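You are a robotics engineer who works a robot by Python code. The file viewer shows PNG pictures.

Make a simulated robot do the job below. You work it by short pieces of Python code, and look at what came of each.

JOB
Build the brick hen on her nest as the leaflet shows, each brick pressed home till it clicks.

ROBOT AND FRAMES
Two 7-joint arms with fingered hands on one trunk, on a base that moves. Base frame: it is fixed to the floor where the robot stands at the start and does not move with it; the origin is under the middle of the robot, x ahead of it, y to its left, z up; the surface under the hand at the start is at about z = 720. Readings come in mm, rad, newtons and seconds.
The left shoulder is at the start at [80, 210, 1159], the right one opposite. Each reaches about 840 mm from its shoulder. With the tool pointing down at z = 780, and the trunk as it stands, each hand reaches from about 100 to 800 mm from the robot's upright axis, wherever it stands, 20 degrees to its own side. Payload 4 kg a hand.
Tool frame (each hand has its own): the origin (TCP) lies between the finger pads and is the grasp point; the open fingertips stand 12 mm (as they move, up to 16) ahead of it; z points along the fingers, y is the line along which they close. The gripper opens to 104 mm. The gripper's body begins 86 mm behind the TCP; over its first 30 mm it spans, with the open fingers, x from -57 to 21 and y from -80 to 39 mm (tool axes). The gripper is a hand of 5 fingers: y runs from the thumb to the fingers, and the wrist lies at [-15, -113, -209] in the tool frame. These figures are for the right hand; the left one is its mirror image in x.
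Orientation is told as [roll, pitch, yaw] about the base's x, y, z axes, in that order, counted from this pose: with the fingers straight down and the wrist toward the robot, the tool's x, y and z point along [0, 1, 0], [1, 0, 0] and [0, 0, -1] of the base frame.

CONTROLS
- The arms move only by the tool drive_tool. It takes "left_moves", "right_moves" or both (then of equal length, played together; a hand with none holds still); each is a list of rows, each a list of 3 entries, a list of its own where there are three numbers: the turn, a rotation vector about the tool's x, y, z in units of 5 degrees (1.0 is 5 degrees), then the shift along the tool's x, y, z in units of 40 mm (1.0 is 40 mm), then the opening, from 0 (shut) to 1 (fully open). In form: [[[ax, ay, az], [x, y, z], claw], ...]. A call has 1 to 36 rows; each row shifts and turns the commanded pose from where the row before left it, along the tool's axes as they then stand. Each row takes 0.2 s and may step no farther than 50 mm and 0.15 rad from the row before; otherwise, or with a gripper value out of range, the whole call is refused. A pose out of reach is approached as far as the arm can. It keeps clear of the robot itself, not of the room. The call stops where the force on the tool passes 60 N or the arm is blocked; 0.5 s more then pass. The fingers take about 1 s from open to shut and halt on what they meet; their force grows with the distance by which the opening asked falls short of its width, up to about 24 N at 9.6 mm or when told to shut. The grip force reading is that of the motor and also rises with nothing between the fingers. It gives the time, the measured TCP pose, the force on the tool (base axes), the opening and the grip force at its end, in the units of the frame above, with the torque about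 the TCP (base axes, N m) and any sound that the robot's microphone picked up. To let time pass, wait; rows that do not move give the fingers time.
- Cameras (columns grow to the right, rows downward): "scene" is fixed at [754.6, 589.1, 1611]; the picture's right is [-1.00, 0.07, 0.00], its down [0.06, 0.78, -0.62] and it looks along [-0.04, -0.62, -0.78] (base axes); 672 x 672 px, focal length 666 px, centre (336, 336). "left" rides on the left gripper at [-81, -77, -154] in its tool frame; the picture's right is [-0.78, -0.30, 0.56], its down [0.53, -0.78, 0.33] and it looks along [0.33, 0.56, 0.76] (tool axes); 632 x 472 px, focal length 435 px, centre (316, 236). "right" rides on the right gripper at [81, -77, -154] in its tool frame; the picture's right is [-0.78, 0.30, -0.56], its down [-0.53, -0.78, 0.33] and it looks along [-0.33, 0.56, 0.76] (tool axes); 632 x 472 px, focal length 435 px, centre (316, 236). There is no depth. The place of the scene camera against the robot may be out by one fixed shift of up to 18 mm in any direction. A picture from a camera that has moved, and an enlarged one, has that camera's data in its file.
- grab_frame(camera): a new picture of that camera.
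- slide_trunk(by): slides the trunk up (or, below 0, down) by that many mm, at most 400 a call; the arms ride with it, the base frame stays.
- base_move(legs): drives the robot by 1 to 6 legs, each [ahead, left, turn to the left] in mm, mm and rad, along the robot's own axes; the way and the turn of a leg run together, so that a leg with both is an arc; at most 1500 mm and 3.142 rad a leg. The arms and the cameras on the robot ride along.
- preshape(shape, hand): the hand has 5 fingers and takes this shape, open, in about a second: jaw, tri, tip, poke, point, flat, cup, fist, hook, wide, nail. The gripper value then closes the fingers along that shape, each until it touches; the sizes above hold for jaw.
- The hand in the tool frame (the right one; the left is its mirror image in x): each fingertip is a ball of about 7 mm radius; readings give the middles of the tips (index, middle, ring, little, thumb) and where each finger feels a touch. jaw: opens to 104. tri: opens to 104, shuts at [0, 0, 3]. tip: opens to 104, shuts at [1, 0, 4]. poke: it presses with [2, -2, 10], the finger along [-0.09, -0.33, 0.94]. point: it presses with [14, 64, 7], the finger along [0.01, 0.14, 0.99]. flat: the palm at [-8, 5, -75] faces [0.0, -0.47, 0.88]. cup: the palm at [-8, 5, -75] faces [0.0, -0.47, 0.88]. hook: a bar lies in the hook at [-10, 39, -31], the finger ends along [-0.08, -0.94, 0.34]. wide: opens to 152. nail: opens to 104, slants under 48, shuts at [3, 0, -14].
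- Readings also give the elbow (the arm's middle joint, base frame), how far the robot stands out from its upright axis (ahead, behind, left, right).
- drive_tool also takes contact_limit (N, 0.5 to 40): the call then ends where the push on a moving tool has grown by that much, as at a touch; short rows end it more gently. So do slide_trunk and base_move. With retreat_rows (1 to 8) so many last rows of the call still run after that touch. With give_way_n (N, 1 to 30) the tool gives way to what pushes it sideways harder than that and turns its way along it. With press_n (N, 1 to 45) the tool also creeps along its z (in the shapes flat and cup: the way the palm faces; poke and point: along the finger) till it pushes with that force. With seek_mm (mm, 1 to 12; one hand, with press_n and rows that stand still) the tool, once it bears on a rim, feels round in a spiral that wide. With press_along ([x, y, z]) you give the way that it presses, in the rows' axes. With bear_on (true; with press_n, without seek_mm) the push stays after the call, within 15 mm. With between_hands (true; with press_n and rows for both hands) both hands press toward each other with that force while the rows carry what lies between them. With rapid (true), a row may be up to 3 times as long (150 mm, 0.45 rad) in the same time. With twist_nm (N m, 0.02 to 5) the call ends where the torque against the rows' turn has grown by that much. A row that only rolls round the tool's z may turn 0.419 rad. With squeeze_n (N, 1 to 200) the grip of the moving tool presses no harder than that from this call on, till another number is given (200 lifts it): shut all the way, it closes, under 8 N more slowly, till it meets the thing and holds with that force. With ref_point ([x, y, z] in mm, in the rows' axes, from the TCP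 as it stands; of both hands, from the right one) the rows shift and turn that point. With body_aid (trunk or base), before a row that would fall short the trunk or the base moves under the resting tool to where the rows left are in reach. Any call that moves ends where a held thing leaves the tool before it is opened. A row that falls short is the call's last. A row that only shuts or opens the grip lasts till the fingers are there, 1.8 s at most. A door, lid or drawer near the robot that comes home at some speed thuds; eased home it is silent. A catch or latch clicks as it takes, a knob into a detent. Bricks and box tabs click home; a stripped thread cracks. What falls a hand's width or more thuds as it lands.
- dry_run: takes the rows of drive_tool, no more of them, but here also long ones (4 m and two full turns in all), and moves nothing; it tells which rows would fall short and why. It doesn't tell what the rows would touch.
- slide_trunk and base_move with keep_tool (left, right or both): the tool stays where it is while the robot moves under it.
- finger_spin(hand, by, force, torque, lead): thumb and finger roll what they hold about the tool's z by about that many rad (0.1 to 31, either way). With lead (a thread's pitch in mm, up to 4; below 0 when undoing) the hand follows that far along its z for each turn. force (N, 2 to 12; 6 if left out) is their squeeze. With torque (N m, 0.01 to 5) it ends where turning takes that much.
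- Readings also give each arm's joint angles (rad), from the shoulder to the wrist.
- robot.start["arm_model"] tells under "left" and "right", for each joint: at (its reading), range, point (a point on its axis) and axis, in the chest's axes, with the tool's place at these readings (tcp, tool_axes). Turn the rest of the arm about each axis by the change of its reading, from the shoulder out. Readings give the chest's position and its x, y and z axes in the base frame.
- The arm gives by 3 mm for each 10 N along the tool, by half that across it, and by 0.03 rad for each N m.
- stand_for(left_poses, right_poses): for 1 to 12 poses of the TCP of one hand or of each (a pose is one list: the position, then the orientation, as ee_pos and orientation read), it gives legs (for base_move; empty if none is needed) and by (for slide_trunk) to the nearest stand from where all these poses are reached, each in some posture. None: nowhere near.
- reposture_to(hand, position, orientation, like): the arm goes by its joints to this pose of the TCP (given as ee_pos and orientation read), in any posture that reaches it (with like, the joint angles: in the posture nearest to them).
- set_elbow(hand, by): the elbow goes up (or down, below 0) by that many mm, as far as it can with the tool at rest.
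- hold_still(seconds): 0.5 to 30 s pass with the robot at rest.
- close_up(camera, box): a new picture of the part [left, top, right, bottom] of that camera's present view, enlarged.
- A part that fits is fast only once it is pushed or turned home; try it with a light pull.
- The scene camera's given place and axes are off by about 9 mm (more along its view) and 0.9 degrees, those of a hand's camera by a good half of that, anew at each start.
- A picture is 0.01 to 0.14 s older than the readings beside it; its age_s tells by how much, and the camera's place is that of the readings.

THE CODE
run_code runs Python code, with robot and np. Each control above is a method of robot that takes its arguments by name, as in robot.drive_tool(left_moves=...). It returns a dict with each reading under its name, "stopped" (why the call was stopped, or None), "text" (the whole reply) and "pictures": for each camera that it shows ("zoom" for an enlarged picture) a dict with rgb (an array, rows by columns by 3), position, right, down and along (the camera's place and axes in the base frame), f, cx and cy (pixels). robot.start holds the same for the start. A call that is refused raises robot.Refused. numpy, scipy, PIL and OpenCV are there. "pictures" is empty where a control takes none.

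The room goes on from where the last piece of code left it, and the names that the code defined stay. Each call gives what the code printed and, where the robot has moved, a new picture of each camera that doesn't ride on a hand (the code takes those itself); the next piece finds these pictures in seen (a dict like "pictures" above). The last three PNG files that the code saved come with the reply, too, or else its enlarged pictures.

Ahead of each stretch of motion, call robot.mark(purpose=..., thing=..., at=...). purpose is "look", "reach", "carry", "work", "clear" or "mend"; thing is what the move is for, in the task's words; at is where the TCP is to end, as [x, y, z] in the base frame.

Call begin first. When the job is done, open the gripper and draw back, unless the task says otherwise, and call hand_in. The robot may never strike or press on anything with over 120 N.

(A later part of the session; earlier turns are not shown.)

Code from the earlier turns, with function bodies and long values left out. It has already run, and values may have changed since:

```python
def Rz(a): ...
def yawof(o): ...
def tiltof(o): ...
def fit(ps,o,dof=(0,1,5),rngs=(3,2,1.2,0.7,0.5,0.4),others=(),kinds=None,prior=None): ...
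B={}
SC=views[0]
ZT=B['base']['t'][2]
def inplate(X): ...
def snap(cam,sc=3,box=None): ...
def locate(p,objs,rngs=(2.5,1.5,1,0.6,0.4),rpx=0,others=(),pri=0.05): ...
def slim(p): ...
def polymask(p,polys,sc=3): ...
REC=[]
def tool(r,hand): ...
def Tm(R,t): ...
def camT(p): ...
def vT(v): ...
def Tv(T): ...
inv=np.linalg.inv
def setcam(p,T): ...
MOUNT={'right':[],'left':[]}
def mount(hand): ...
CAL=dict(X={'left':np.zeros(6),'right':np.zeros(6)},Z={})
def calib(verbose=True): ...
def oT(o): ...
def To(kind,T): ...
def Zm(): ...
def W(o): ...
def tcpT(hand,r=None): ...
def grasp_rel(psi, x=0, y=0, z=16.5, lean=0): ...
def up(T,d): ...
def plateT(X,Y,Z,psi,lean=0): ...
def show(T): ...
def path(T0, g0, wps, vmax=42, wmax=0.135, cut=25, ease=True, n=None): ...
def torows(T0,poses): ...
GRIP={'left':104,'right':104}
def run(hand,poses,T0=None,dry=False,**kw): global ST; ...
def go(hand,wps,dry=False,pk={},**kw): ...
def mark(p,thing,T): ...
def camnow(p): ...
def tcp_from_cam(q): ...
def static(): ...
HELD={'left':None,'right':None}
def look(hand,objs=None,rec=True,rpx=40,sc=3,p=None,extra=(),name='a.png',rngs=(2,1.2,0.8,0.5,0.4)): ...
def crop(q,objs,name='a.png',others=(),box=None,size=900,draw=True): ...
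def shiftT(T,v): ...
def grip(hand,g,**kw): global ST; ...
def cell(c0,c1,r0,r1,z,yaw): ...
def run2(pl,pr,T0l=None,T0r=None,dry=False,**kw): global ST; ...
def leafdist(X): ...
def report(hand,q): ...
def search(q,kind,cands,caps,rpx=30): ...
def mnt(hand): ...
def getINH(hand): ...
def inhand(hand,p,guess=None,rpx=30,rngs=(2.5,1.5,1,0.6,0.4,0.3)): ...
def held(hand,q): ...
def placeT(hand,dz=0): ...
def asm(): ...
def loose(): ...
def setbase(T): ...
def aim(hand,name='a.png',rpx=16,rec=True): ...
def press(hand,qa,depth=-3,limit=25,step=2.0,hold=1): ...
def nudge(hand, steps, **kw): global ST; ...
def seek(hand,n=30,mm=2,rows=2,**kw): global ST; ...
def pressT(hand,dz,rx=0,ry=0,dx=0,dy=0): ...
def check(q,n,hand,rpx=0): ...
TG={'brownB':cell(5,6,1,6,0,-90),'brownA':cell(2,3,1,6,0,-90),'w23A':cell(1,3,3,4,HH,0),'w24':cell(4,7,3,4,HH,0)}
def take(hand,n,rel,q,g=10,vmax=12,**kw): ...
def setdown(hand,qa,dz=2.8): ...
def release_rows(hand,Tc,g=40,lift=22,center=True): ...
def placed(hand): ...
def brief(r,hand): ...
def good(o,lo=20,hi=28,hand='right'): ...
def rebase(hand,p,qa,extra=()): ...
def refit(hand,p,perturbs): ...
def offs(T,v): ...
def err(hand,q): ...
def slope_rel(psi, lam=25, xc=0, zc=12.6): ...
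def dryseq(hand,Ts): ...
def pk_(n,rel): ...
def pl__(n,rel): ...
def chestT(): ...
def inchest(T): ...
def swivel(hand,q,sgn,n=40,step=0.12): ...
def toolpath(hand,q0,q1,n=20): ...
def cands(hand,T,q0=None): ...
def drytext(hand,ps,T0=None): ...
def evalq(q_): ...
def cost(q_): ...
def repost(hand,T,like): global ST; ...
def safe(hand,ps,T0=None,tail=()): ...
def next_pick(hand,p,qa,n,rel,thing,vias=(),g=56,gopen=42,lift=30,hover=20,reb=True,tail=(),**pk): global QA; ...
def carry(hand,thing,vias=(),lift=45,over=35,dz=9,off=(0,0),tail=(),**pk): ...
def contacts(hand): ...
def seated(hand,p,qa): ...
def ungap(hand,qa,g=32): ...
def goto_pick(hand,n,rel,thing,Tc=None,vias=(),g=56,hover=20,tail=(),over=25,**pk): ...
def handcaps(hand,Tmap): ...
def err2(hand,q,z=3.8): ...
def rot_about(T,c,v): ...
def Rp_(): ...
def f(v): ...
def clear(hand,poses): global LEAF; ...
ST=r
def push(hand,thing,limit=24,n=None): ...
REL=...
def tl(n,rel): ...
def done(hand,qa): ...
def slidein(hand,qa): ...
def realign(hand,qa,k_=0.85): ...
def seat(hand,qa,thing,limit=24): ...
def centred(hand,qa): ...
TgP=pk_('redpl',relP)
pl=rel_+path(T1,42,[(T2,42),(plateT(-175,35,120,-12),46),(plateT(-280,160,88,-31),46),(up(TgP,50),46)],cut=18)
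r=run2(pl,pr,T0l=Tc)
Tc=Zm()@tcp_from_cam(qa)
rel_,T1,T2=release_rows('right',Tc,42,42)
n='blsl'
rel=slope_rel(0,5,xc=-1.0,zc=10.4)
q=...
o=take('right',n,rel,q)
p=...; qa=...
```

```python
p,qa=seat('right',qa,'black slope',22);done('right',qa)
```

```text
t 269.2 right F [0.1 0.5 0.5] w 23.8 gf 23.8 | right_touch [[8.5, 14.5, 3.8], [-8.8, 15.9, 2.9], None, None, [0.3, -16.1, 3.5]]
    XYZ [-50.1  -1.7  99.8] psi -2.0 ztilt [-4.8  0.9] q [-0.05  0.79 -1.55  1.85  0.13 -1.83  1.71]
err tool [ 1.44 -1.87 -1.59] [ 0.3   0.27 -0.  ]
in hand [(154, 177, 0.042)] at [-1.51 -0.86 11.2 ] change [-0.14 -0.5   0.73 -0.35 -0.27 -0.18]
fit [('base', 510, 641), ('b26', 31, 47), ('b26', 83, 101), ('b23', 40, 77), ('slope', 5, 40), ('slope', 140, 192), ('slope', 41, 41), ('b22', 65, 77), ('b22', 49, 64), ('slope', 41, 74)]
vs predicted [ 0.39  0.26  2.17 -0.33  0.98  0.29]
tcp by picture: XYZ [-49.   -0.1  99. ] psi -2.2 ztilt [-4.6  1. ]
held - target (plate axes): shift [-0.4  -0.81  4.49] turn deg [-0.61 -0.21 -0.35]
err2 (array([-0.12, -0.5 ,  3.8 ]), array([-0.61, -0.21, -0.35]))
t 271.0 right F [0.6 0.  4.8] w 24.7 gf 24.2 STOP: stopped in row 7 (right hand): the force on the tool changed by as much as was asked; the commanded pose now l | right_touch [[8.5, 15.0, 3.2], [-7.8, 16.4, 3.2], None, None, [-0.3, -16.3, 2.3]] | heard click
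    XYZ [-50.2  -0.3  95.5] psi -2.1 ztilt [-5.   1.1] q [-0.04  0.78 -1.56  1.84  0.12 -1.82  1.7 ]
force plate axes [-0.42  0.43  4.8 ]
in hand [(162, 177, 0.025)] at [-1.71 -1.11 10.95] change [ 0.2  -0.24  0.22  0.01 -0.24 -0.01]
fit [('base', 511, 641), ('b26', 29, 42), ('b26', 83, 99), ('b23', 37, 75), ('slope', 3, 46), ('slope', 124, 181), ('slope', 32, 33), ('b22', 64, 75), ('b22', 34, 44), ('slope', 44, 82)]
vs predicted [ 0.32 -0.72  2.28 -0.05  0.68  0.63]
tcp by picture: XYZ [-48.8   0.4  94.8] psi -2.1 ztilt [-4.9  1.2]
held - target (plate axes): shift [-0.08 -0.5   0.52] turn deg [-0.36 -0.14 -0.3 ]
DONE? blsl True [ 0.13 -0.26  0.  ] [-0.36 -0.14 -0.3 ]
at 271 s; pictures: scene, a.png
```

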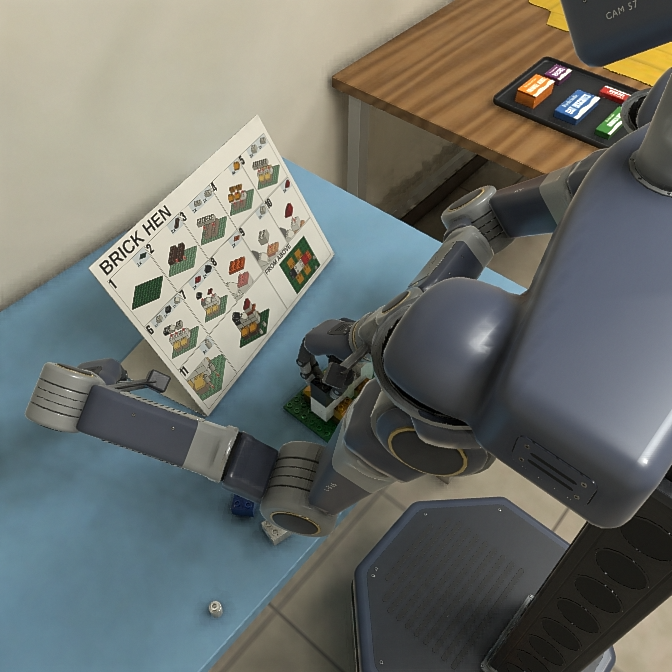

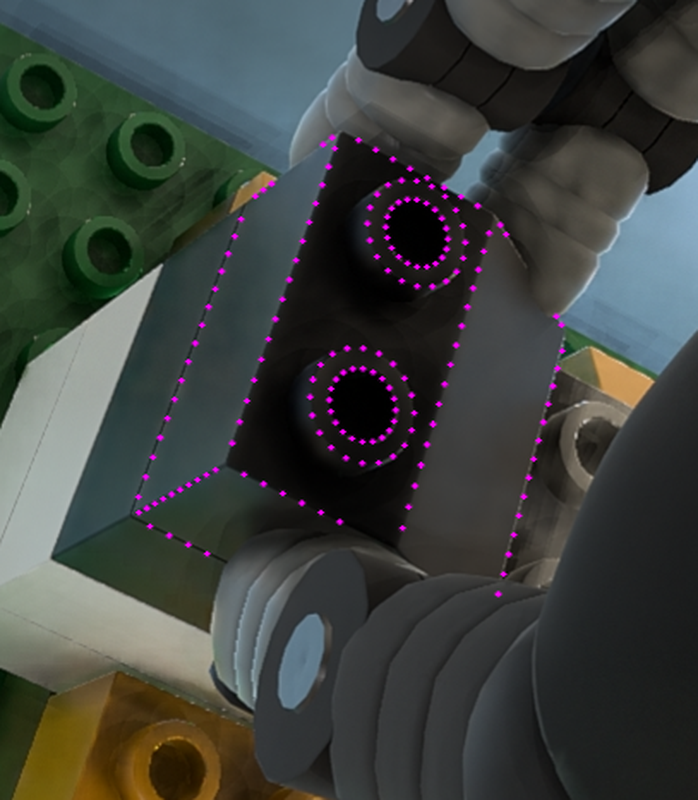

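```python
qa=rebase('right',p,qa,extra=[held('right',qa)])
Tc=Zm()@tcp_from_cam(qa);rel_,T1,T2=release_rows('right',Tc,42,38)
TgO=pk_('orange',grasp_rel(0,-8,0,10))
pr=rel_+path(T1,42,[(T2,42),(plateT(110,-25,132,10),46),(up(TgO,60),46)],cut=18);print(show(TgO));safe('right',pr,Tc,[TgO])
mark('reach','red 2x2 plate (the right hand lets go and clears the hen)',TgP)
r=robot.preshape(shape='nail',hand='left');ST=r;GRIP['left']=104;print(r['left_fingertips'],r['left_width'])
pl=path(tcpT('left'),104,[(up(TgP,25),42)],n=8)
placed('right');r=run2(pl,pr,T0r=Tc);assert not r['stopped'];print(r['left_fingertips'])
p,q=look('left',objs=loose());crop(q,[B['redpl']],box=(500,500,1400,1400),size=900)
```

```text
fit [('slope', 164, 197), ('egg', 11, 18)]
vs predicted [-0.26 -0.25  1.21  0.2   0.78  1.06]
tcp by picture: XYZ [-49.4  -0.5  95.3] psi -2.2 ztilt [-5.   1.3]
plate moved False [-0.92 -2.02  1.15 -0.09  0.04  0.15]
XYZ [267.4 -68.6  10. ] psi 28.7 ztilt [0. 0.]
Traceback (most recent call last):
  File "code96", line 5, in <module>
    pr=rel_+path(T1,42,[(T2,42),(plateT(110,-25,132,10),46),(up(TgO,60),46)],cut=18);print(show(TgO));safe('right',pr,Tc,[TgO])
                                                                                                      ~~~~^^^^^^^^^^^^^^^^^^^^^
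  File "code60", line 4, in safe
    assert t.startswith('every row is in reach'),t
           ~~~~~~~~~~~~^^^^^^^^^^^^^^^^^^^^^^^^^
AssertionError: right hand would fall short: row 16 (row 16: joint 1, 3 at its end (1 is at the shoulder); short by 31.0 mm and 0.0 rad; another posture of the arm reaches the last pose; with body_aid the robot looks for a place from which the rows are in reach)
at 271 s; pictures: scene
```

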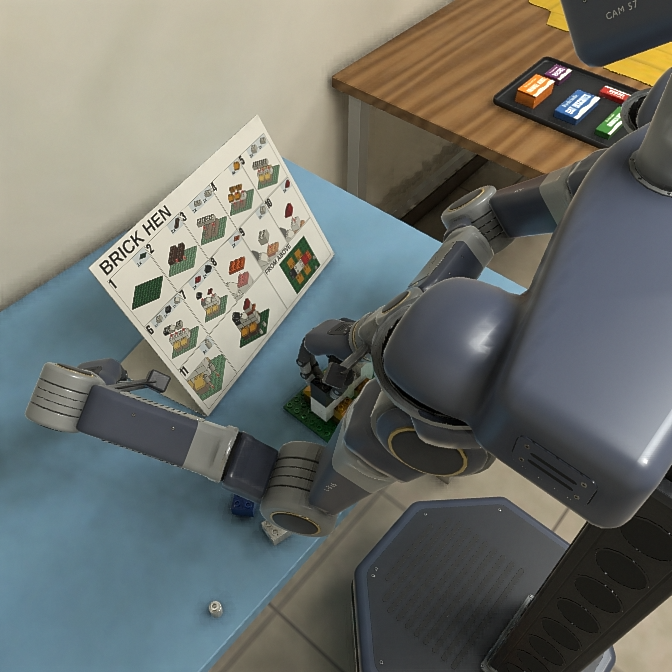

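```python
TgO=pk_('orange',grasp_rel(0,-8,0,-6));bO=pl__('orange',grasp_rel(0,-8,0,-6))
for V in [(110,-25,132,10),(130,40,132,10),(180,80,125,15),(230,60,110,28),(150,-40,125,-10),(250,20,100,0),(120,0,125,28),(300,60,100,10)]:
    pr=rel_+path(T1,42,[(T2,42),(plateT(*V),46),(up(TgO,60),46)],cut=18)
    print(V,len(pr),drytext('right',pr+[(T,40) for T in (up(TgO,30),TgO,up(TgO,60),up(bO,30),bO)],Tc)[:150])
```

```text
(110, -25, 132, 10) 15 right hand would fall short: row 16, 17, 18 (row 16: joint 1, 3 at its end (1 is at the shoulder); short by 20.0 mm and 0.0 rad; another posture of th
(130, 40, 132, 10) 16 right hand would fall short: row 17, 18, 19 (row 17: joint 1, 3 at its end (1 is at the shoulder); short by 19.0 mm and 0.0 rad; another posture of th
(180, 80, 125, 15) 17 right hand would fall short: row 18, 19, 20 (row 18: joint 1, 3 at its end (1 is at the shoulder); short by 19.0 mm and 0.0 rad; another posture of th
(230, 60, 110, 28) 17 right hand would fall short: row 18, 19, 20 (row 18: joint 1, 3 at its end (1 is at the shoulder); short by 20.0 mm and 0.0 rad; another posture of th
(150, -40, 125, -10) 16 right hand would fall short: row 13, 17, 18, 19 (row 13: joint 3 at its end (1 is at the shoulder); short by 8.0 mm and 0.035 rad; another posture of 
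(250, 20, 100, 0) 17 right hand would fall short: row 18, 19, 20 (row 18: joint 1, 3 at its end (1 is at the shoulder); short by 20.0 mm and 0.0 rad; another posture of th
(120, 0, 125, 28) 15 right hand would fall short: row 16, 17, 18 (row 16: joint 1, 3 at its end (1 is at the shoulder); short by 19.0 mm and 0.0 rad; another posture of th
(300, 60, 100, 10) 18 right hand would fall short: row 19, 20, 21 (row 19: joint 1, 3 at its end (1 is at the shoulder); short by 20.0 mm and 0.0 rad; another posture of th
at 271 s; pictures: scene
```

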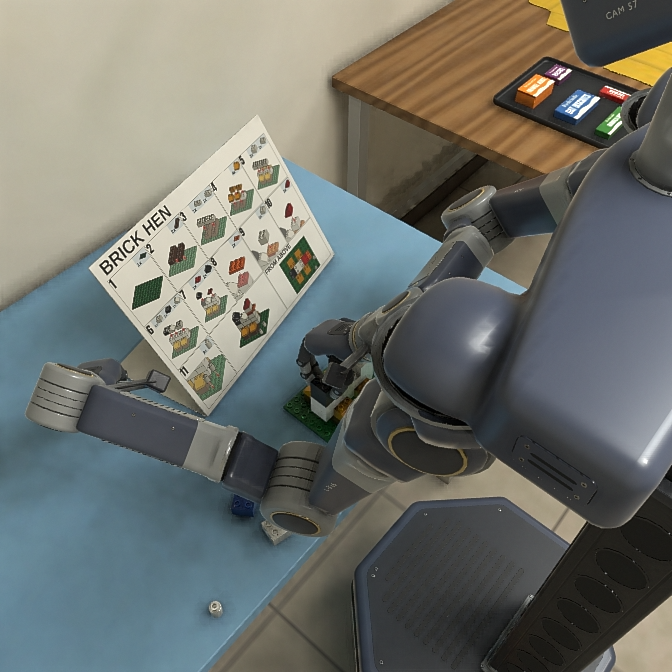

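```python
relR=slope_rel(180,0,xc=-1.2,zc=10.4)
print(show(pk_('redsl',relR)),show(pl__('redsl',relR)))
for s in (50,80,110):
    sh=lambda T: offs(T,[0,s,0])
    pr=rel_+path(T1,42,[(T2,42),(plateT(110,-25+s/2,132,10),46),(sh(up(TgO,60)),46)],cut=18)
    print(s,'R',drytext('right',pr+[(sh(T),40) for T in (up(TgO,30),TgO,up(TgO,60),up(bO,30),bO)],Tc)[:150])
    rp=grasp_rel(0,0,0,-6);seq=[up(pk_('redpl',rp),30),pk_('redpl',rp),up(pk_('redpl',rp),60),plateT(-150,60,130,-15),up(pk_('w22A',REL['w22A']),60),pk_('w22A',REL['w22A']),up(pk_('w22A',REL['w22A']),60),up(pk_('redsl',relR),50),pk_('redsl',relR),up(pk_('redsl',relR),50),plateT(-300,-60,60,-30),up(pk_('eggB',np.eye(4))@Tm(np.eye(3),[0,0,0]),0)]
    seq[-1]=plateT(-366,-92,16,0)
    print(s,'L',drytext('left',[(sh(T),40) for T in seq])[:200])
```

```text
XYZ [-213.9   76.1   14.3] psi -146.4 ztilt [0. 0.] XYZ [ 33.2   0.  129.6] psi -0.0 ztilt [-0.  0.]
50 R every row is in reach
50 L every row is in reach
80 R every row is in reach
80 L every row is in reach
110 R every row is in reach
110 L every row is in reach
at 271 s; pictures: scene
```

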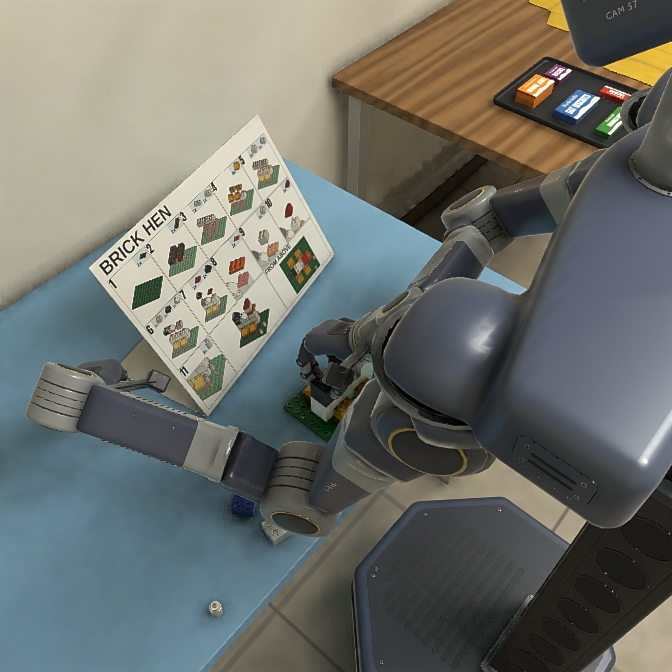

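```python
pr=rel_+path(T1,42,[(T2,42),(plateT(110,15,132,10),46),(offs(up(TgO,70),[0,90,0]),46)],cut=18);safe('right',pr,Tc)
mark('clear','let go of the black slope and move toward the orange plate',pr[-1][0])
placed('right');r=run('right',pr,T0=Tc);assert not r['stopped']
mark('reach','stand back for the red and orange plates',tcpT('left'))
r=robot.base_move(legs=[[-90,0,0]],keep_tool='left');ST=r;brief(r,'left');brief(r,'right');print(r['robot x, y, heading'])
STAND=2;CAL['Z'][2]=CAL['Z'][1]
mark('reach','red 2x2 plate',TgP)
r=robot.preshape(shape='nail',hand='left');ST=r;GRIP['left']=104;print(r['left_fingertips'],r['left_width'])
pr_,qr_=look('right',objs=loose()+asm(),rpx=50)
p,q=look('left',objs=loose(),rpx=50);calib()
crop(q,[B['redpl']],box=(400,400,1500,1416),size=800)
```

```text
t 274.3 right F [ 0.1 -0.2  0. ] w 45.1 gf 0.0
    XYZ [271.   21.4  63.8] psi 28.7 ztilt [0.4 0. ] q [ 1.42  1.47 -2.33  2.12  0.46 -0.46  0.83]
err tool [-3.15 -1.76  0.19] [ 0.18 -0.35 -0.01]
t 276.8 left F [ 0.3  0.4 -0.1] w 45.1 gf 0.2
    XYZ [-272.2  214.4   56.7] psi -35.3 ztilt [-0.2 -0.5] q [ 0.32  0.83  0.1   0.83  0.48 -1.32 -1.06]
t 276.8 right F [-0.8 -0.4  0. ] w 45.1 gf 0.1
    XYZ [268.6 -66.4  63.5] psi 28.6 ztilt [ 0.2 -0. ] q [ 1.42  1.47 -2.33  2.12  0.46 -0.47  0.84]
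[375.5, 261.2, -0.779]
[[-2.8, 57.9, 1.8], [9.4, -4.2, -44.2], [24.9, -6.5, -55.6], [35.6, -8.0, -61.6], [0.2, -58.8, 2.7]] 94.8
fit [('p23', 268, 319), ('base', 249, 322)]
vs predicted [ 3.24 -1.67  0.52 -1.78 -4.45 -1.05]
tcp by picture: XYZ [268.1 -66.8  64.6] psi 28.9 ztilt [ 0.3 -0.9]
fit [('p22', 256, 265)]
vs predicted [-0.17 -1.3   0.19  0.68 -0.02  0.71]
tcp by picture: XYZ [-272.   214.6   57.6] psi -35.2 ztilt [-0.1 -0.4]
X [ 0.21 -5.79 11.75  1.89  1.89  0.38] [ 3.77  1.6  -4.78  1.2  -3.89 -0.84] Z [-0.07 -0.02 -0.09  5.37  3.58  4.33  5.86  4.44  4.42  4.84  4.71  3.74]
sd [0.3  0.24 0.38 0.17 0.15 0.17 0.25 0.2  0.34 0.13 0.13 0.14 0.41 0.09 0.09 0.42 0.49 0.29 0.15 0.13 0.14 0.46 0.49 0.37]
res [0.86 1.01 2.57 0.62 2.49 0.87 0.98 1.81 1.19 1.05 1.81 2.56 1.75 0.64 1.26 1.7  1.69 1.46 0.96 1.41 0.98 1.2  1.37 2.75 2.44 0.86 0.9  2.46 2.07 1.16 1.14
 6.55 0.79] [-0.46  0.34 -0.37  0.1   0.32 -3.62 -0.37  1.23 -0.06  0.38 -1.01  0.69]
at 286 s; pictures: scene, a.png
```

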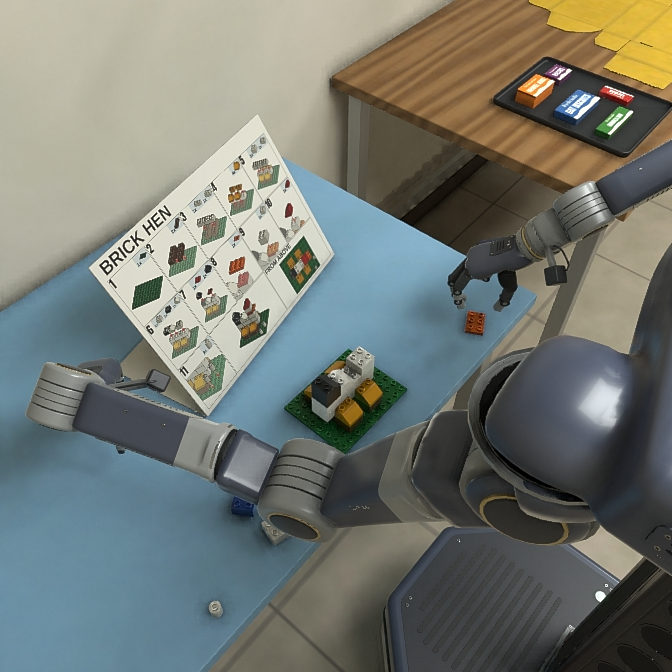

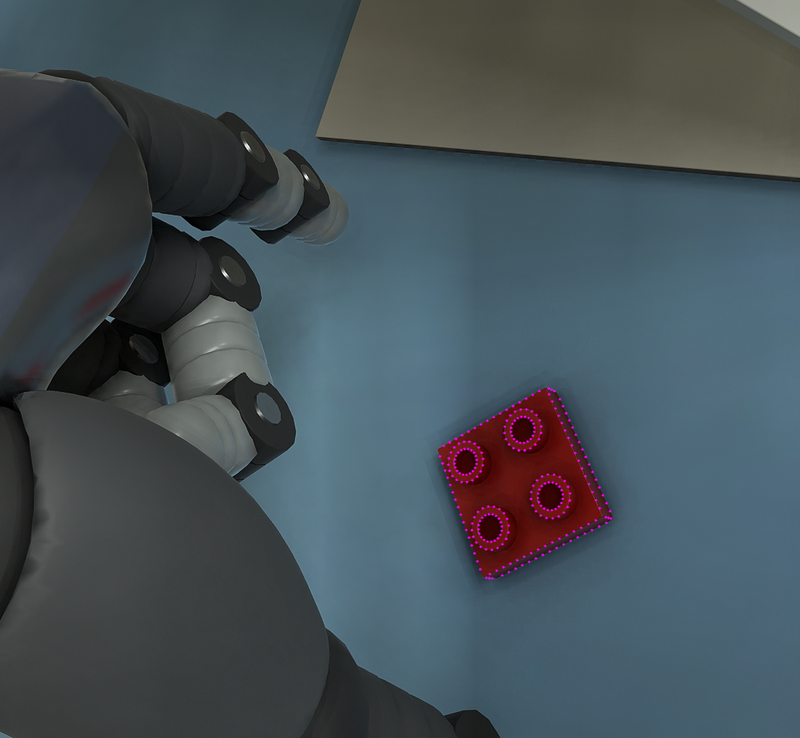

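```python
REC.pop(-2);calib(False)
pr_,qr_=look('right',objs=loose(),p=pr_,rpx=30)
def scene(box=(270,320,430,470),sc=6):
    p=snap('scene',sc,box)
    for k_ in ('position','right','down','along'): p[k_]=SC[k_]
    return p
def scenebase(draw=None):
    ps_=scene();qs_=locate(ps_,asm(),rngs=(2,1.2,0.8,0.5),rpx=30,pri=0.02)
    # turn the camera fit into a plate shift in the table's plane
    T=camT(ps_)@inv(camT(qs_))@oT(B['base']);o=fit(ps_,To('base',Tm(Rz(np.arctan2(T[1,0],T[0,0])),[*(T[:3,3]+(ZT-T[2,3])*(T[:3,3]-ps_['position'])/(T[2,3]-ps_['position'][2]))])),(0,1,5),rngs=(1,0.6,0.4),others=asm()[1:])
    print('scene: plate moved',Tv(inv(oT(B['base']))@oT(o))*[1,1,1,.191,.191,.191],o['q'],'from start',o['t']-[694.31,-4.98,719.97],yawof(o)+134.13);setbase(oT(o))
    if draw: crop(ps_,asm(),name=draw,draw=False,size=900)
    return ps_
ps_=scenebase('b.png')
Tc=Zm()@tcp_from_cam(q);TgP=pk_('redpl',grasp_rel(0,0,0,0))
ps=path(Tc,104,[(up(TgP,22),42)],n=6);mark('reach','red 2x2 plate',TgP)
r=run('left',ps,T0=Tc);print(r['left_fingertips'])
p,q=look('left',objs=loose());crop(q,[B['redpl']],box=(500,500,1400,1400),size=900,draw=False)
```

```text
fit [('p23', 305, 311)]
vs predicted [-1.15 -0.5   1.03 -1.7   0.47 -0.47]
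tcp by picture: XYZ [268.1 -66.8  63.2] psi 28.5 ztilt [ 0.6 -0.1]
scene: plate moved [0.56 0.6  0.   0.   0.   0.37] [(1086, 1208, 0.036)] from start [ 3.64 -6.15  0.  ] -1.0724048418728955
t 291.0 left F [ 0.3  0.6 -0.2] w 42.2 gf 0.0
    XYZ [-270.8  217.5   22.5] psi -35.6 ztilt [-0.   0.2] q [ 0.32  0.81  0.11  0.74  0.5  -1.22 -1.12]
err tool [ 1.15 -0.04 -0.5 ] [-0.17  0.16 -0.29]
[[-1.1, 27.7, -13.8], [8.6, -4.3, -47.2], [24.9, -6.5, -55.6], [36.8, -8.1, -61.5], [0.2, -29.0, -14.8]]
fit [('p22', 247, 258)]
vs predicted [ 2.23  0.93  0.16  0.67 -0.44  0.21]
tcp by picture: XYZ [-269.9  216.9   22.3] psi -35.6 ztilt [-0.   0.2]
at 291 s; pictures: scene, b.png, a.png
```

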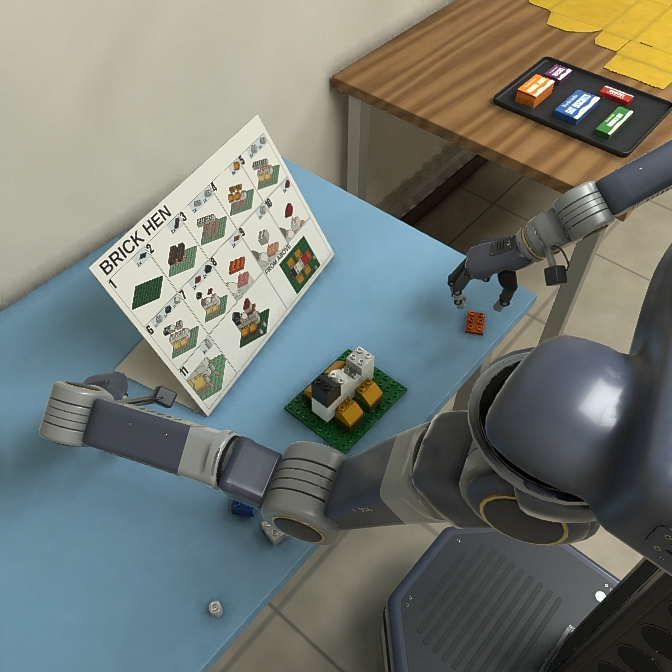

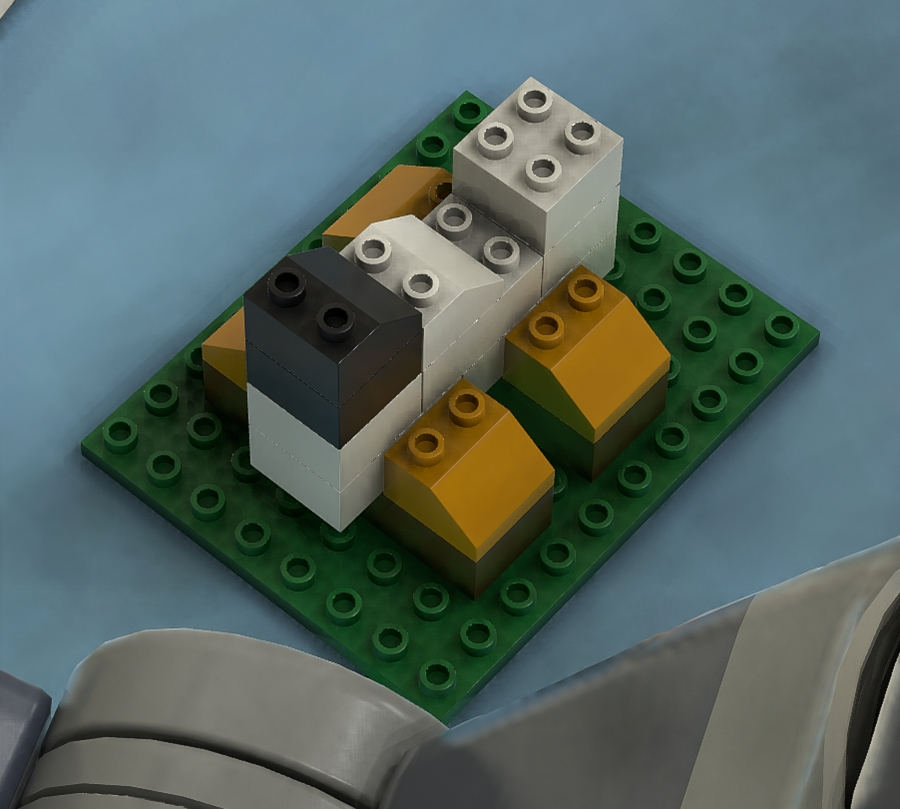

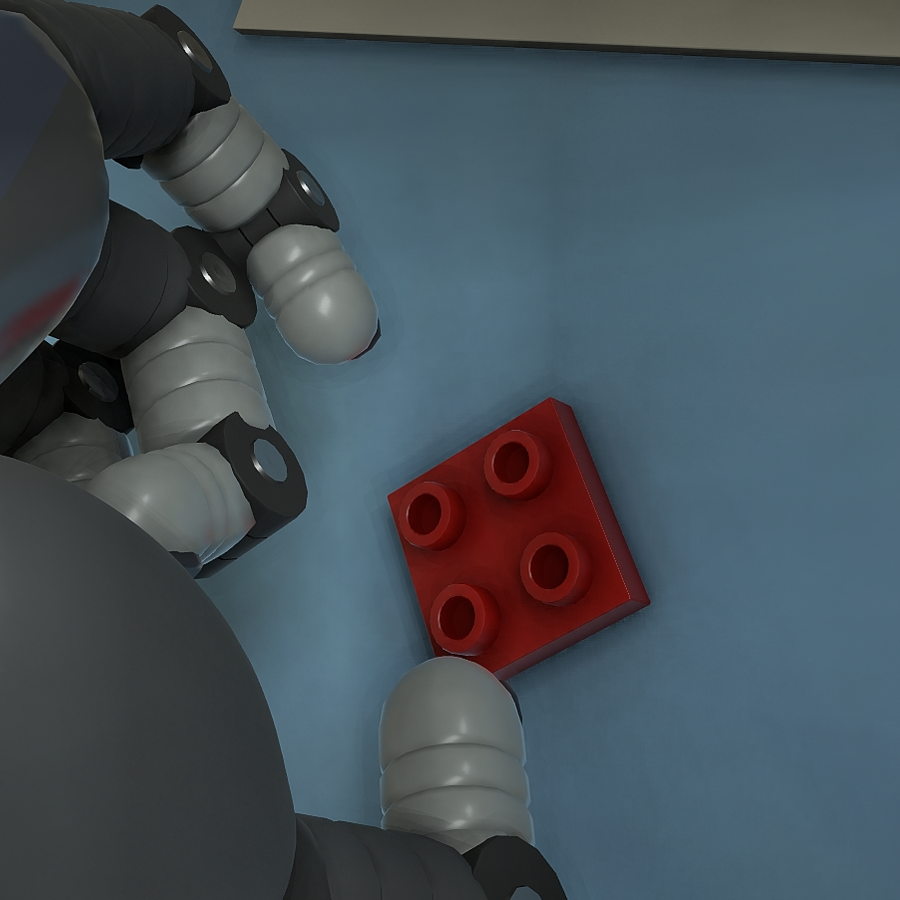

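```python
def nailpick(hand,n,rel,q,sq=5):
    global ST
    Tc=Zm()@tcp_from_cam(q);tp=np.array(ST[hand+'_fingertips']);mid=(tp[0]+tp[4])/2
    Tg=shiftT(W(B[n])@rel,[-mid[0],-mid[1],0]);Tg[2,3]=(Zm()@np.r_[B[n]['t'],1])[2]+8.6+mid[2]+3.5;g=GRIP[hand]
    r=run(hand,path(Tc,g,[(Tg,g)],vmax=10),T0=Tc);assert not r['stopped']
    r=robot.drive_tool(**{hand+'_moves':[[[0,0,0],[0,0,0],g/104]]*4},press_n=3);ST=r;brief(r,hand)
    r=robot.drive_tool(**{hand+'_moves':[[[0,0,0],[0,0,0],0]]},press_n=3,squeeze_n=sq);ST=r;GRIP[hand]=0;brief(r,hand);print(r[hand+'_fingertips'])
    HELD[hand]=n;p=snap(hand);MOUNT[hand].append(inv(tcpT(hand))@camT(p))
    q,o,caps=inhand(hand,p,guess=inv(tcpT(hand))@W(B[n]));crop(q,[o],others=caps,size=800,name='b.png');print('tilt',tiltof(o),'z',o['t'][2]-ZT);contacts(hand);return o
_hc=handcaps
def handcaps(hand,Tmap):
    if ST[hand+'_shape']!='nail' or ST[hand+'_fingertips'][0][2]>-8: return _hc(hand,Tmap)
    tips=np.array(ST[hand+'_fingertips']);w=lambda x:(Tmap@np.r_[x,1])[:3];t=tips[0];u=tips[4]
    return [dict(cap=(w(t),w(t+[0,12,-10]),7.8)),dict(cap=(w(t+[0,12,-10]),w([t[0],48,-45]),9)),dict(cap=(w(u),w(u+[0,-17,-15]),8.3)),dict(cap=(w(u+[0,-17,-15]),w([0,-52,-58]),9.5)),dict(cap=(w([0,-50,-68]),w([0,-45,-90]),17))]
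o=nailpick('left','redpl',grasp_rel(0,0,0,0),q)
```

```text
t 292.1 left F [-0.1  0.2  0.3] w 42.2 gf 0.1
    XYZ [-270.5  217.1   -2.8] psi -36.2 ztilt [-0.  -0.2] q [ 0.32  0.82  0.11  0.64  0.51 -1.15 -1.18]
err tool [ 0.26 -0.86  0.63] [ 0.17 -0.13  0.32]
t 293.2 left F [-1.2  0.1  2.8] w 42.8 gf 0.0 | left_mean force [0.02, -0.39, 0.18] | left_touch [[-5.5, 24.9, -6.5], None, None, None, [1.3, -23.3, -7.4]]
    XYZ [-269.4  217.4   -5.9] psi -36.3 ztilt [ 0.  -0.1] q [ 0.32  0.82  0.11  0.62  0.52 -1.14 -1.19]
t 293.9 left F [0.6 0.7 2.5] w 31.7 gf 0.9 | left_touch [[-5.0, 16.1, -9.6], None, None, None, [-1.8, -22.5, -8.8]]
    XYZ [-269.6  217.6   -6.2] psi -36.2 ztilt [ 0.  -0.1] q [ 0.32  0.82  0.11  0.63  0.52 -1.14 -1.19]
[[-1.9, 20.7, -13.9], [8.6, -4.3, -47.2], [24.9, -6.5, -55.6], [36.8, -8.1, -61.5], [-2.0, -23.5, -15.4]]
in hand [(221, 239, 0.022)] at [-0.9  -0.46 -6.7 ] change [ 0.64  0.28  0.47 -0.1  -0.18 -0.31]
tilt [0.13 0.03] z -0.1061986842528313
tips in brick [[1.0, 21.1, 7.2], [-9.4, -3.9, 40.5], [1.1, -23.1, 8.7]]
at 294 s; pictures: scene, b.png
```

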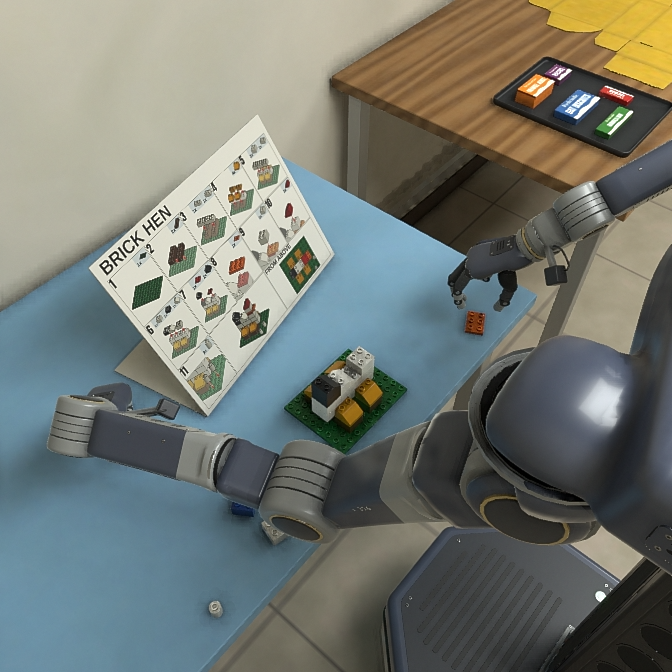

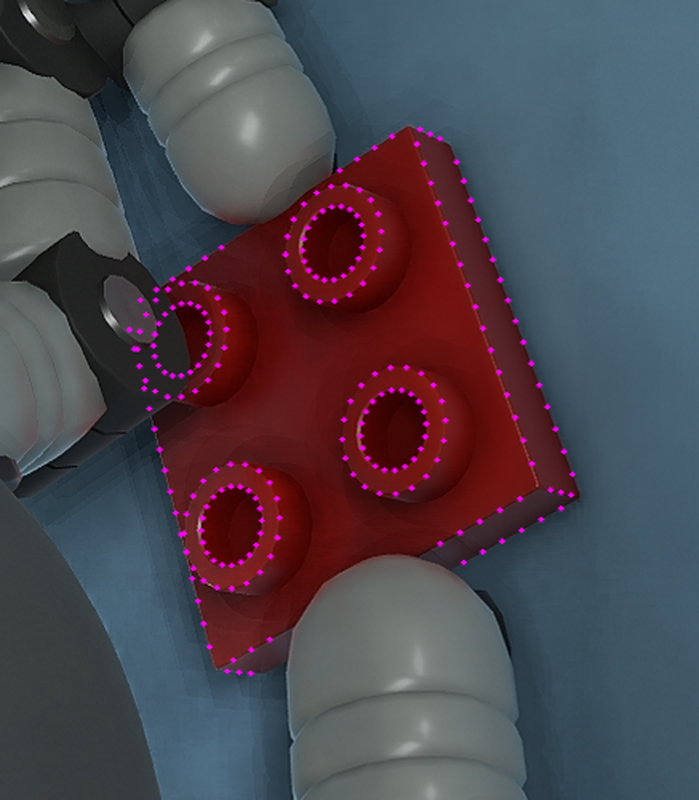

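```python
r=robot.drive_tool(left_moves=[[[0,0,0],[0,0,0],0]]*4,press_n=3);ST=r;brief(r,'left');print(r['left_fingertips'])
p=snap('left');q,o,caps=inhand('left',p);crop(q,[o],others=caps,size=700,name='b.png',draw=False);contacts('left');print('tilt',tiltof(o),'z',o['t'][2]-ZT)
```

```text
t 294.9 left F [-0.9  0.3  3.5] w 27.3 gf 5.4 | left_mean force [-0.1, 0.64, 3.23] | left_touch [[-2.0, 15.5, -9.7], None, None, None, [0.0, -17.3, -10.2]]
    XYZ [-270.4  215.9   -6.9] psi -36.2 ztilt [-0.  -0.2] q [ 0.32  0.82  0.11  0.63  0.52 -1.14 -1.19]
[[-1.7, 20.0, -13.5], [8.4, -3.3, -54.4], [24.8, -6.2, -61.2], [35.5, -6.6, -67.2], [-2.2, -22.5, -15.2]]
in hand [(224, 237, 0.018)] at [-0.97 -0.19 -6.71] change [0.07 0.27 0.01 0.09 0.06 0.2 ]
tips in brick [[0.8, 20.2, 6.8], [-9.3, -3.0, 47.7], [1.2, -22.3, 8.5]]
tilt [ 0.06 -0.09] z -0.19599006082785309
at 295 s; pictures: scene, b.png
```

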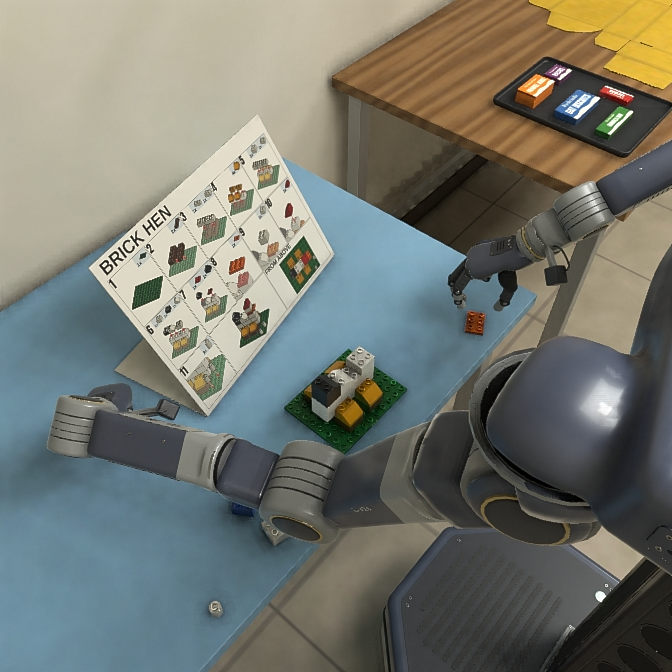

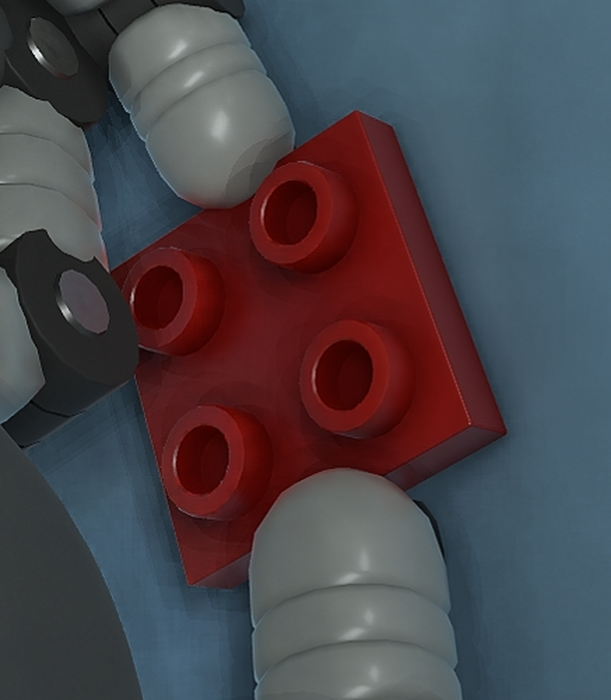

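```python
mark('carry','red 2x2 plate onto the neck',placeT('left'))
r=nudge('left',[(0,0,8)]*4)
p=snap('left');q,o,caps=inhand('left',p);crop(q,[o],others=caps,size=700,name='b.png');contacts('left');print('tilt',tiltof(o),'z',o['t'][2]-ZT)
```

```text
t 296.2 left F [-0.2  0.  -0.2] w 26.8 gf 5.3 | left_touch [[-1.1, 14.9, -9.8], None, None, None, [0.5, -16.1, -9.9]]
    XYZ [-269.9  217.6   22.7] psi -36.3 ztilt [-0.  -0.2] q [ 0.32  0.82  0.1   0.73  0.5  -1.23 -1.13]
force plate axes [ 0.14 -0.14 -0.2 ]
in hand [(225, 237, 0.017)] at [-0.86  0.01 -5.85] change [-0.12  0.2  -0.86 -0.03  4.64  0.07]
tips in brick [[0.3, 20.0, 7.7], [-13.6, -2.1, 49.8], [0.5, -22.5, 9.4]]
tilt [-4.42 -0.78] z 27.9363331664797
at 296 s; pictures: scene, b.png
```

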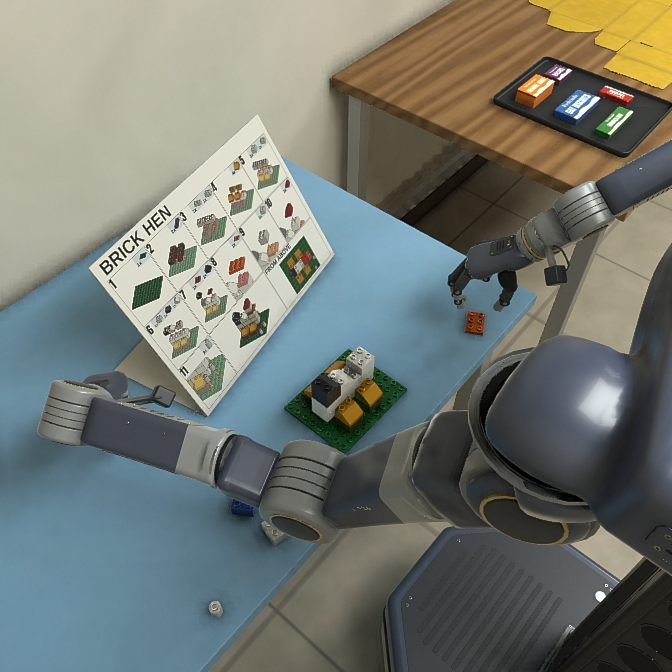

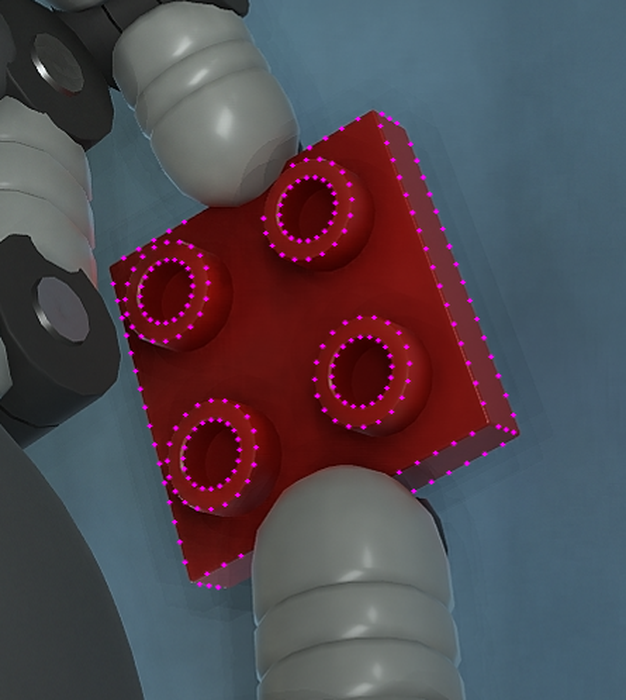

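```python
r=robot.hold_still(seconds=1.5);ST=r;brief(r,'left')
p=snap('left',3,(200,200,450,420));q,o,caps=inhand('left',p);crop(q,[o],others=caps,size=500,name='b.png');contacts('left');print('tilt',tiltof(o),'z',o['t'][2]-ZT)
```

```text
t 297.7 left F [-0.3  0.3  0.4] w 26.8 gf 5.3 | left_mean force [-0.05, 0.05, -0.34] | left_touch [[-1.3, 15.0, -10.4], None, None, None, [0.4, -15.9, -9.5]]
    XYZ [-271.2  217.2   23.2] psi -36.2 ztilt [-0.  -0.2] q [ 0.32  0.82  0.1   0.73  0.5  -1.23 -1.13]
in hand [(223, 237, 0.016)] at [-0.86  0.01 -5.84] change [ 0.    0.   -0.01  0.04 -0.04 -0.02]
tips in brick [[0.3, 20.0, 7.7], [-13.6, -2.1, 49.8], [0.5, -22.5, 9.5]]
tilt [-4.49 -0.84] z 28.783114767802658
at 298 s; pictures: scene, b.png
```

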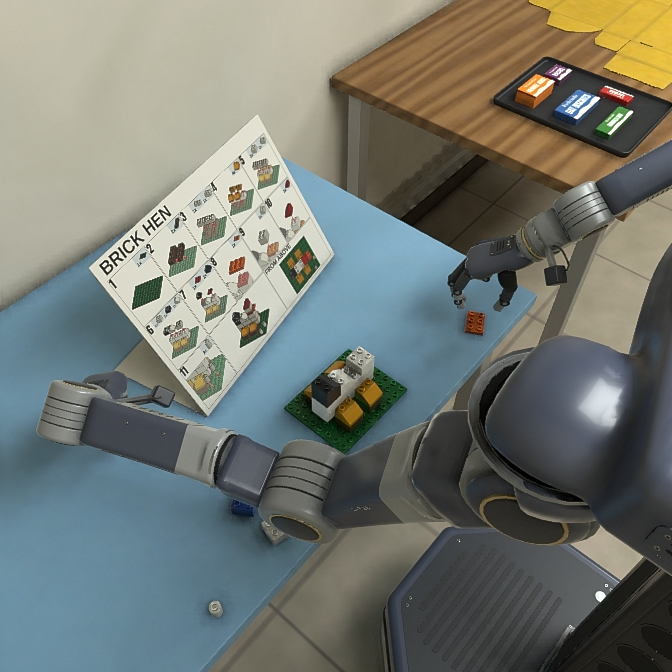

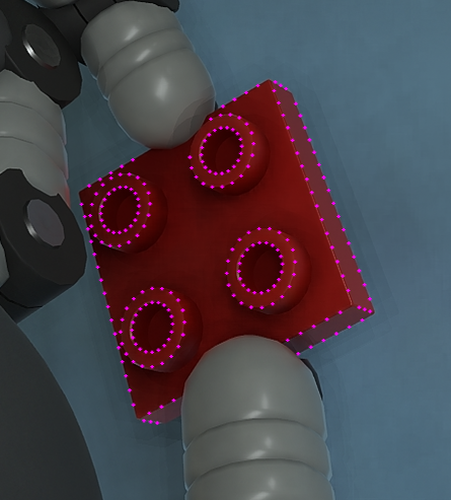

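```python
import inspect
print(show(tcpT('left')),show(tcpT('right')))
print(getINH('left').round(3))
print(TG['redpl'].round(2),TG['orange'].round(2),TG['w22A'].round(2),TG['redsl'].round(2))
print(ST['text'])
print(show(placeT('left',0)))
p=snap('left');q,o,caps=inhand('left',p,rpx=8);crop(q,[o],others=caps,size=700,name='b.png');contacts('left')
```

```text
XYZ [-271.2  217.2   23.2] psi -36.2 ztilt [-0.  -0.2] XYZ [267.6 -68.5  61.8] psi 28.3 ztilt [ 0.2 -0. ]
[[-1.    0.   -0.08 -0.86]
 [ 0.    1.   -0.    0.01]
 [ 0.08 -0.   -1.   -5.84]
 [ 0.    0.    0.    1.  ]]
[[ 1.    0.    0.   32.  ]
 [ 0.    1.    0.    0.  ]
 [ 0.    0.    1.   83.25]
 [ 0.    0.    0.    1.  ]] [[ 1.    0.    0.   40.  ]
 [ 0.    1.    0.    0.  ]
 [ 0.    0.    1.   89.65]
 [ 0.    0.    0.    1.  ]] [[ 0.   -1.    0.   32.  ]
 [ 1.    0.    0.    0.  ]
 [ 0.    0.    1.   96.05]
 [ 0.    0.    0.    1.  ]] [[ -1.    -0.     0.    32.  ]
 [  0.    -1.     0.     0.  ]
 [  0.     0.     1.   115.25]
 [  0.     0.     0.     1.  ]]
t: 297.7
left_ee_pos: [1048.7, 35.0, 743.2]
left_orientation: [-0.001, 0.003, -1.407]
left_ft_force: [-0.3, 0.3, 0.4]
left_mean force: [-0.05, 0.05, -0.34]
left_moment: [0.01, -0.03, 0.04]
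left_width: 26.8
left_gripper_force: 5.3
left_shape: nail
left_fingertips: [[-1.7, 20.0, -13.5], [8.7, -2.2, -56.6], [26.0, -4.1, -64.8], [37.0, -5.8, -69.7], [-2.2, -22.5, -15.2]]
left_touch: [[-1.3, 15.0, -10.4], -, -, -, [0.4, -15.9, -9.5]]
left_joint angles: [0.321, 0.819, 0.105, 0.726, 0.499, -1.225, -1.131]
left_elbow: [766.1, 264.0, 943.4]
right_ee_pos: [467.5, -149.9, 781.7]
right_orientation: [-0.003, 0.002, -0.281]
right_ft_force: [0.1, -0.1, -0.8]
right_mean force: [0.0, -0.02, 0.09]
right_moment: [0.03, 0.0, -0.01]
right_width: 45.1
right_gripper_force: 0.0
right_shape: tri
right_fingertips: [[9.9, 30.0, 4.0], [-7.9, 29.6, 4.5], [-25.1, -7.1, -54.5], [-36.3, -8.3, -62.2], [0.3, -31.5, 3.7]]
right_joint angles: [1.421, 1.47, -2.332, 2.119, 0.457, -0.469, 0.838]
right_elbow: [96.5, -179.8, 1144.0]
trunk travel left (down, up): [-537.0, 303.0]
robot x, y, heading: [375.6, 261.1, -0.779]
stands out: [693.0, 270.0, 447.0, 575.0]
chest position: [378.8, 258.6, 1161.1]
chest axes: [[0.7122, -0.702, -0.0024], [0.702, 0.7122, 0.0003], [0.0015, -0.0019, 1.0]]
XYZ [31.6 -0.  77.4] psi -0.3 ztilt [ 4.5 -0.1]
in hand [(224, 237, 0.018)] at [-0.86  0.01 -5.85] change [-0.   -0.    0.01 -0.05  0.05  0.02]
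tips in brick [[0.3, 20.0, 7.7], [-13.6, -2.1, 49.8], [0.5, -22.5, 9.4]]
at 298 s; pictures: b.png
```

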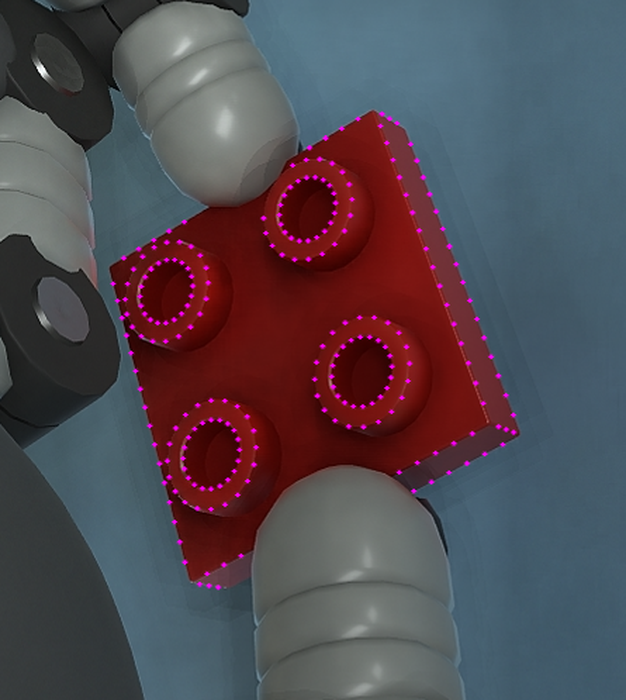

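```python
p,qa=carry('left','red 2x2 plate',vias=[plateT(-190,95,135,-20),plateT(-50,15,140,-3)],lift=50,over=38,dz=9,vmax=34)
print(err2('left',qa,9))
```

```text
rows 16 leaflet 25 XYZ [31.6 -0.  86.4] psi -0.3 ztilt [ 4.6 -0. ]
t 301.6 left F [ 0.  -0.2 -0.5] w 26.3 gf 5.0 | left_touch [[1.1, 14.5, -8.7], None, None, None, [2.4, -15.6, -8.2]]
    XYZ [33.6  0.4 89.5] psi -0.4 ztilt [ 4.9 -0.4] q [-0.4   0.16 -0.27  1.89 -0.29 -1.48  0.65]
err tool [-2.24  0.43 -3.02] [ 0.36 -0.29  0.08]
in hand [(230, 240, 0.016)] at [-0.02  0.   -4.57] change [-0.73 -0.01 -1.34  3.4   6.22 -1.49]
fit [('base', 616, 735), ('b26', 67, 70), ('b24', 65, 79), ('slope', 14, 17), ('slope', 11, 37), ('slope', 96, 142), ('b22', 63, 86), ('b22', 44, 74), ('slope', 13, 104)]
vs predicted [ 0.42  0.66 -0.09 -0.04  0.13  0.58]
tcp by picture: XYZ [33.8  0.2 89. ] psi -0.4 ztilt [ 4.9 -0.3]
held - target (plate axes): shift [ 1.47  0.19 10.25] turn deg [ 3.1   5.92 -1.6 ]
(array([0.9 , 0.73, 9.  ]), array([ 3.1 ,  5.92, -1.6 ]))
at 302 s; pictures: scene, a.png
```

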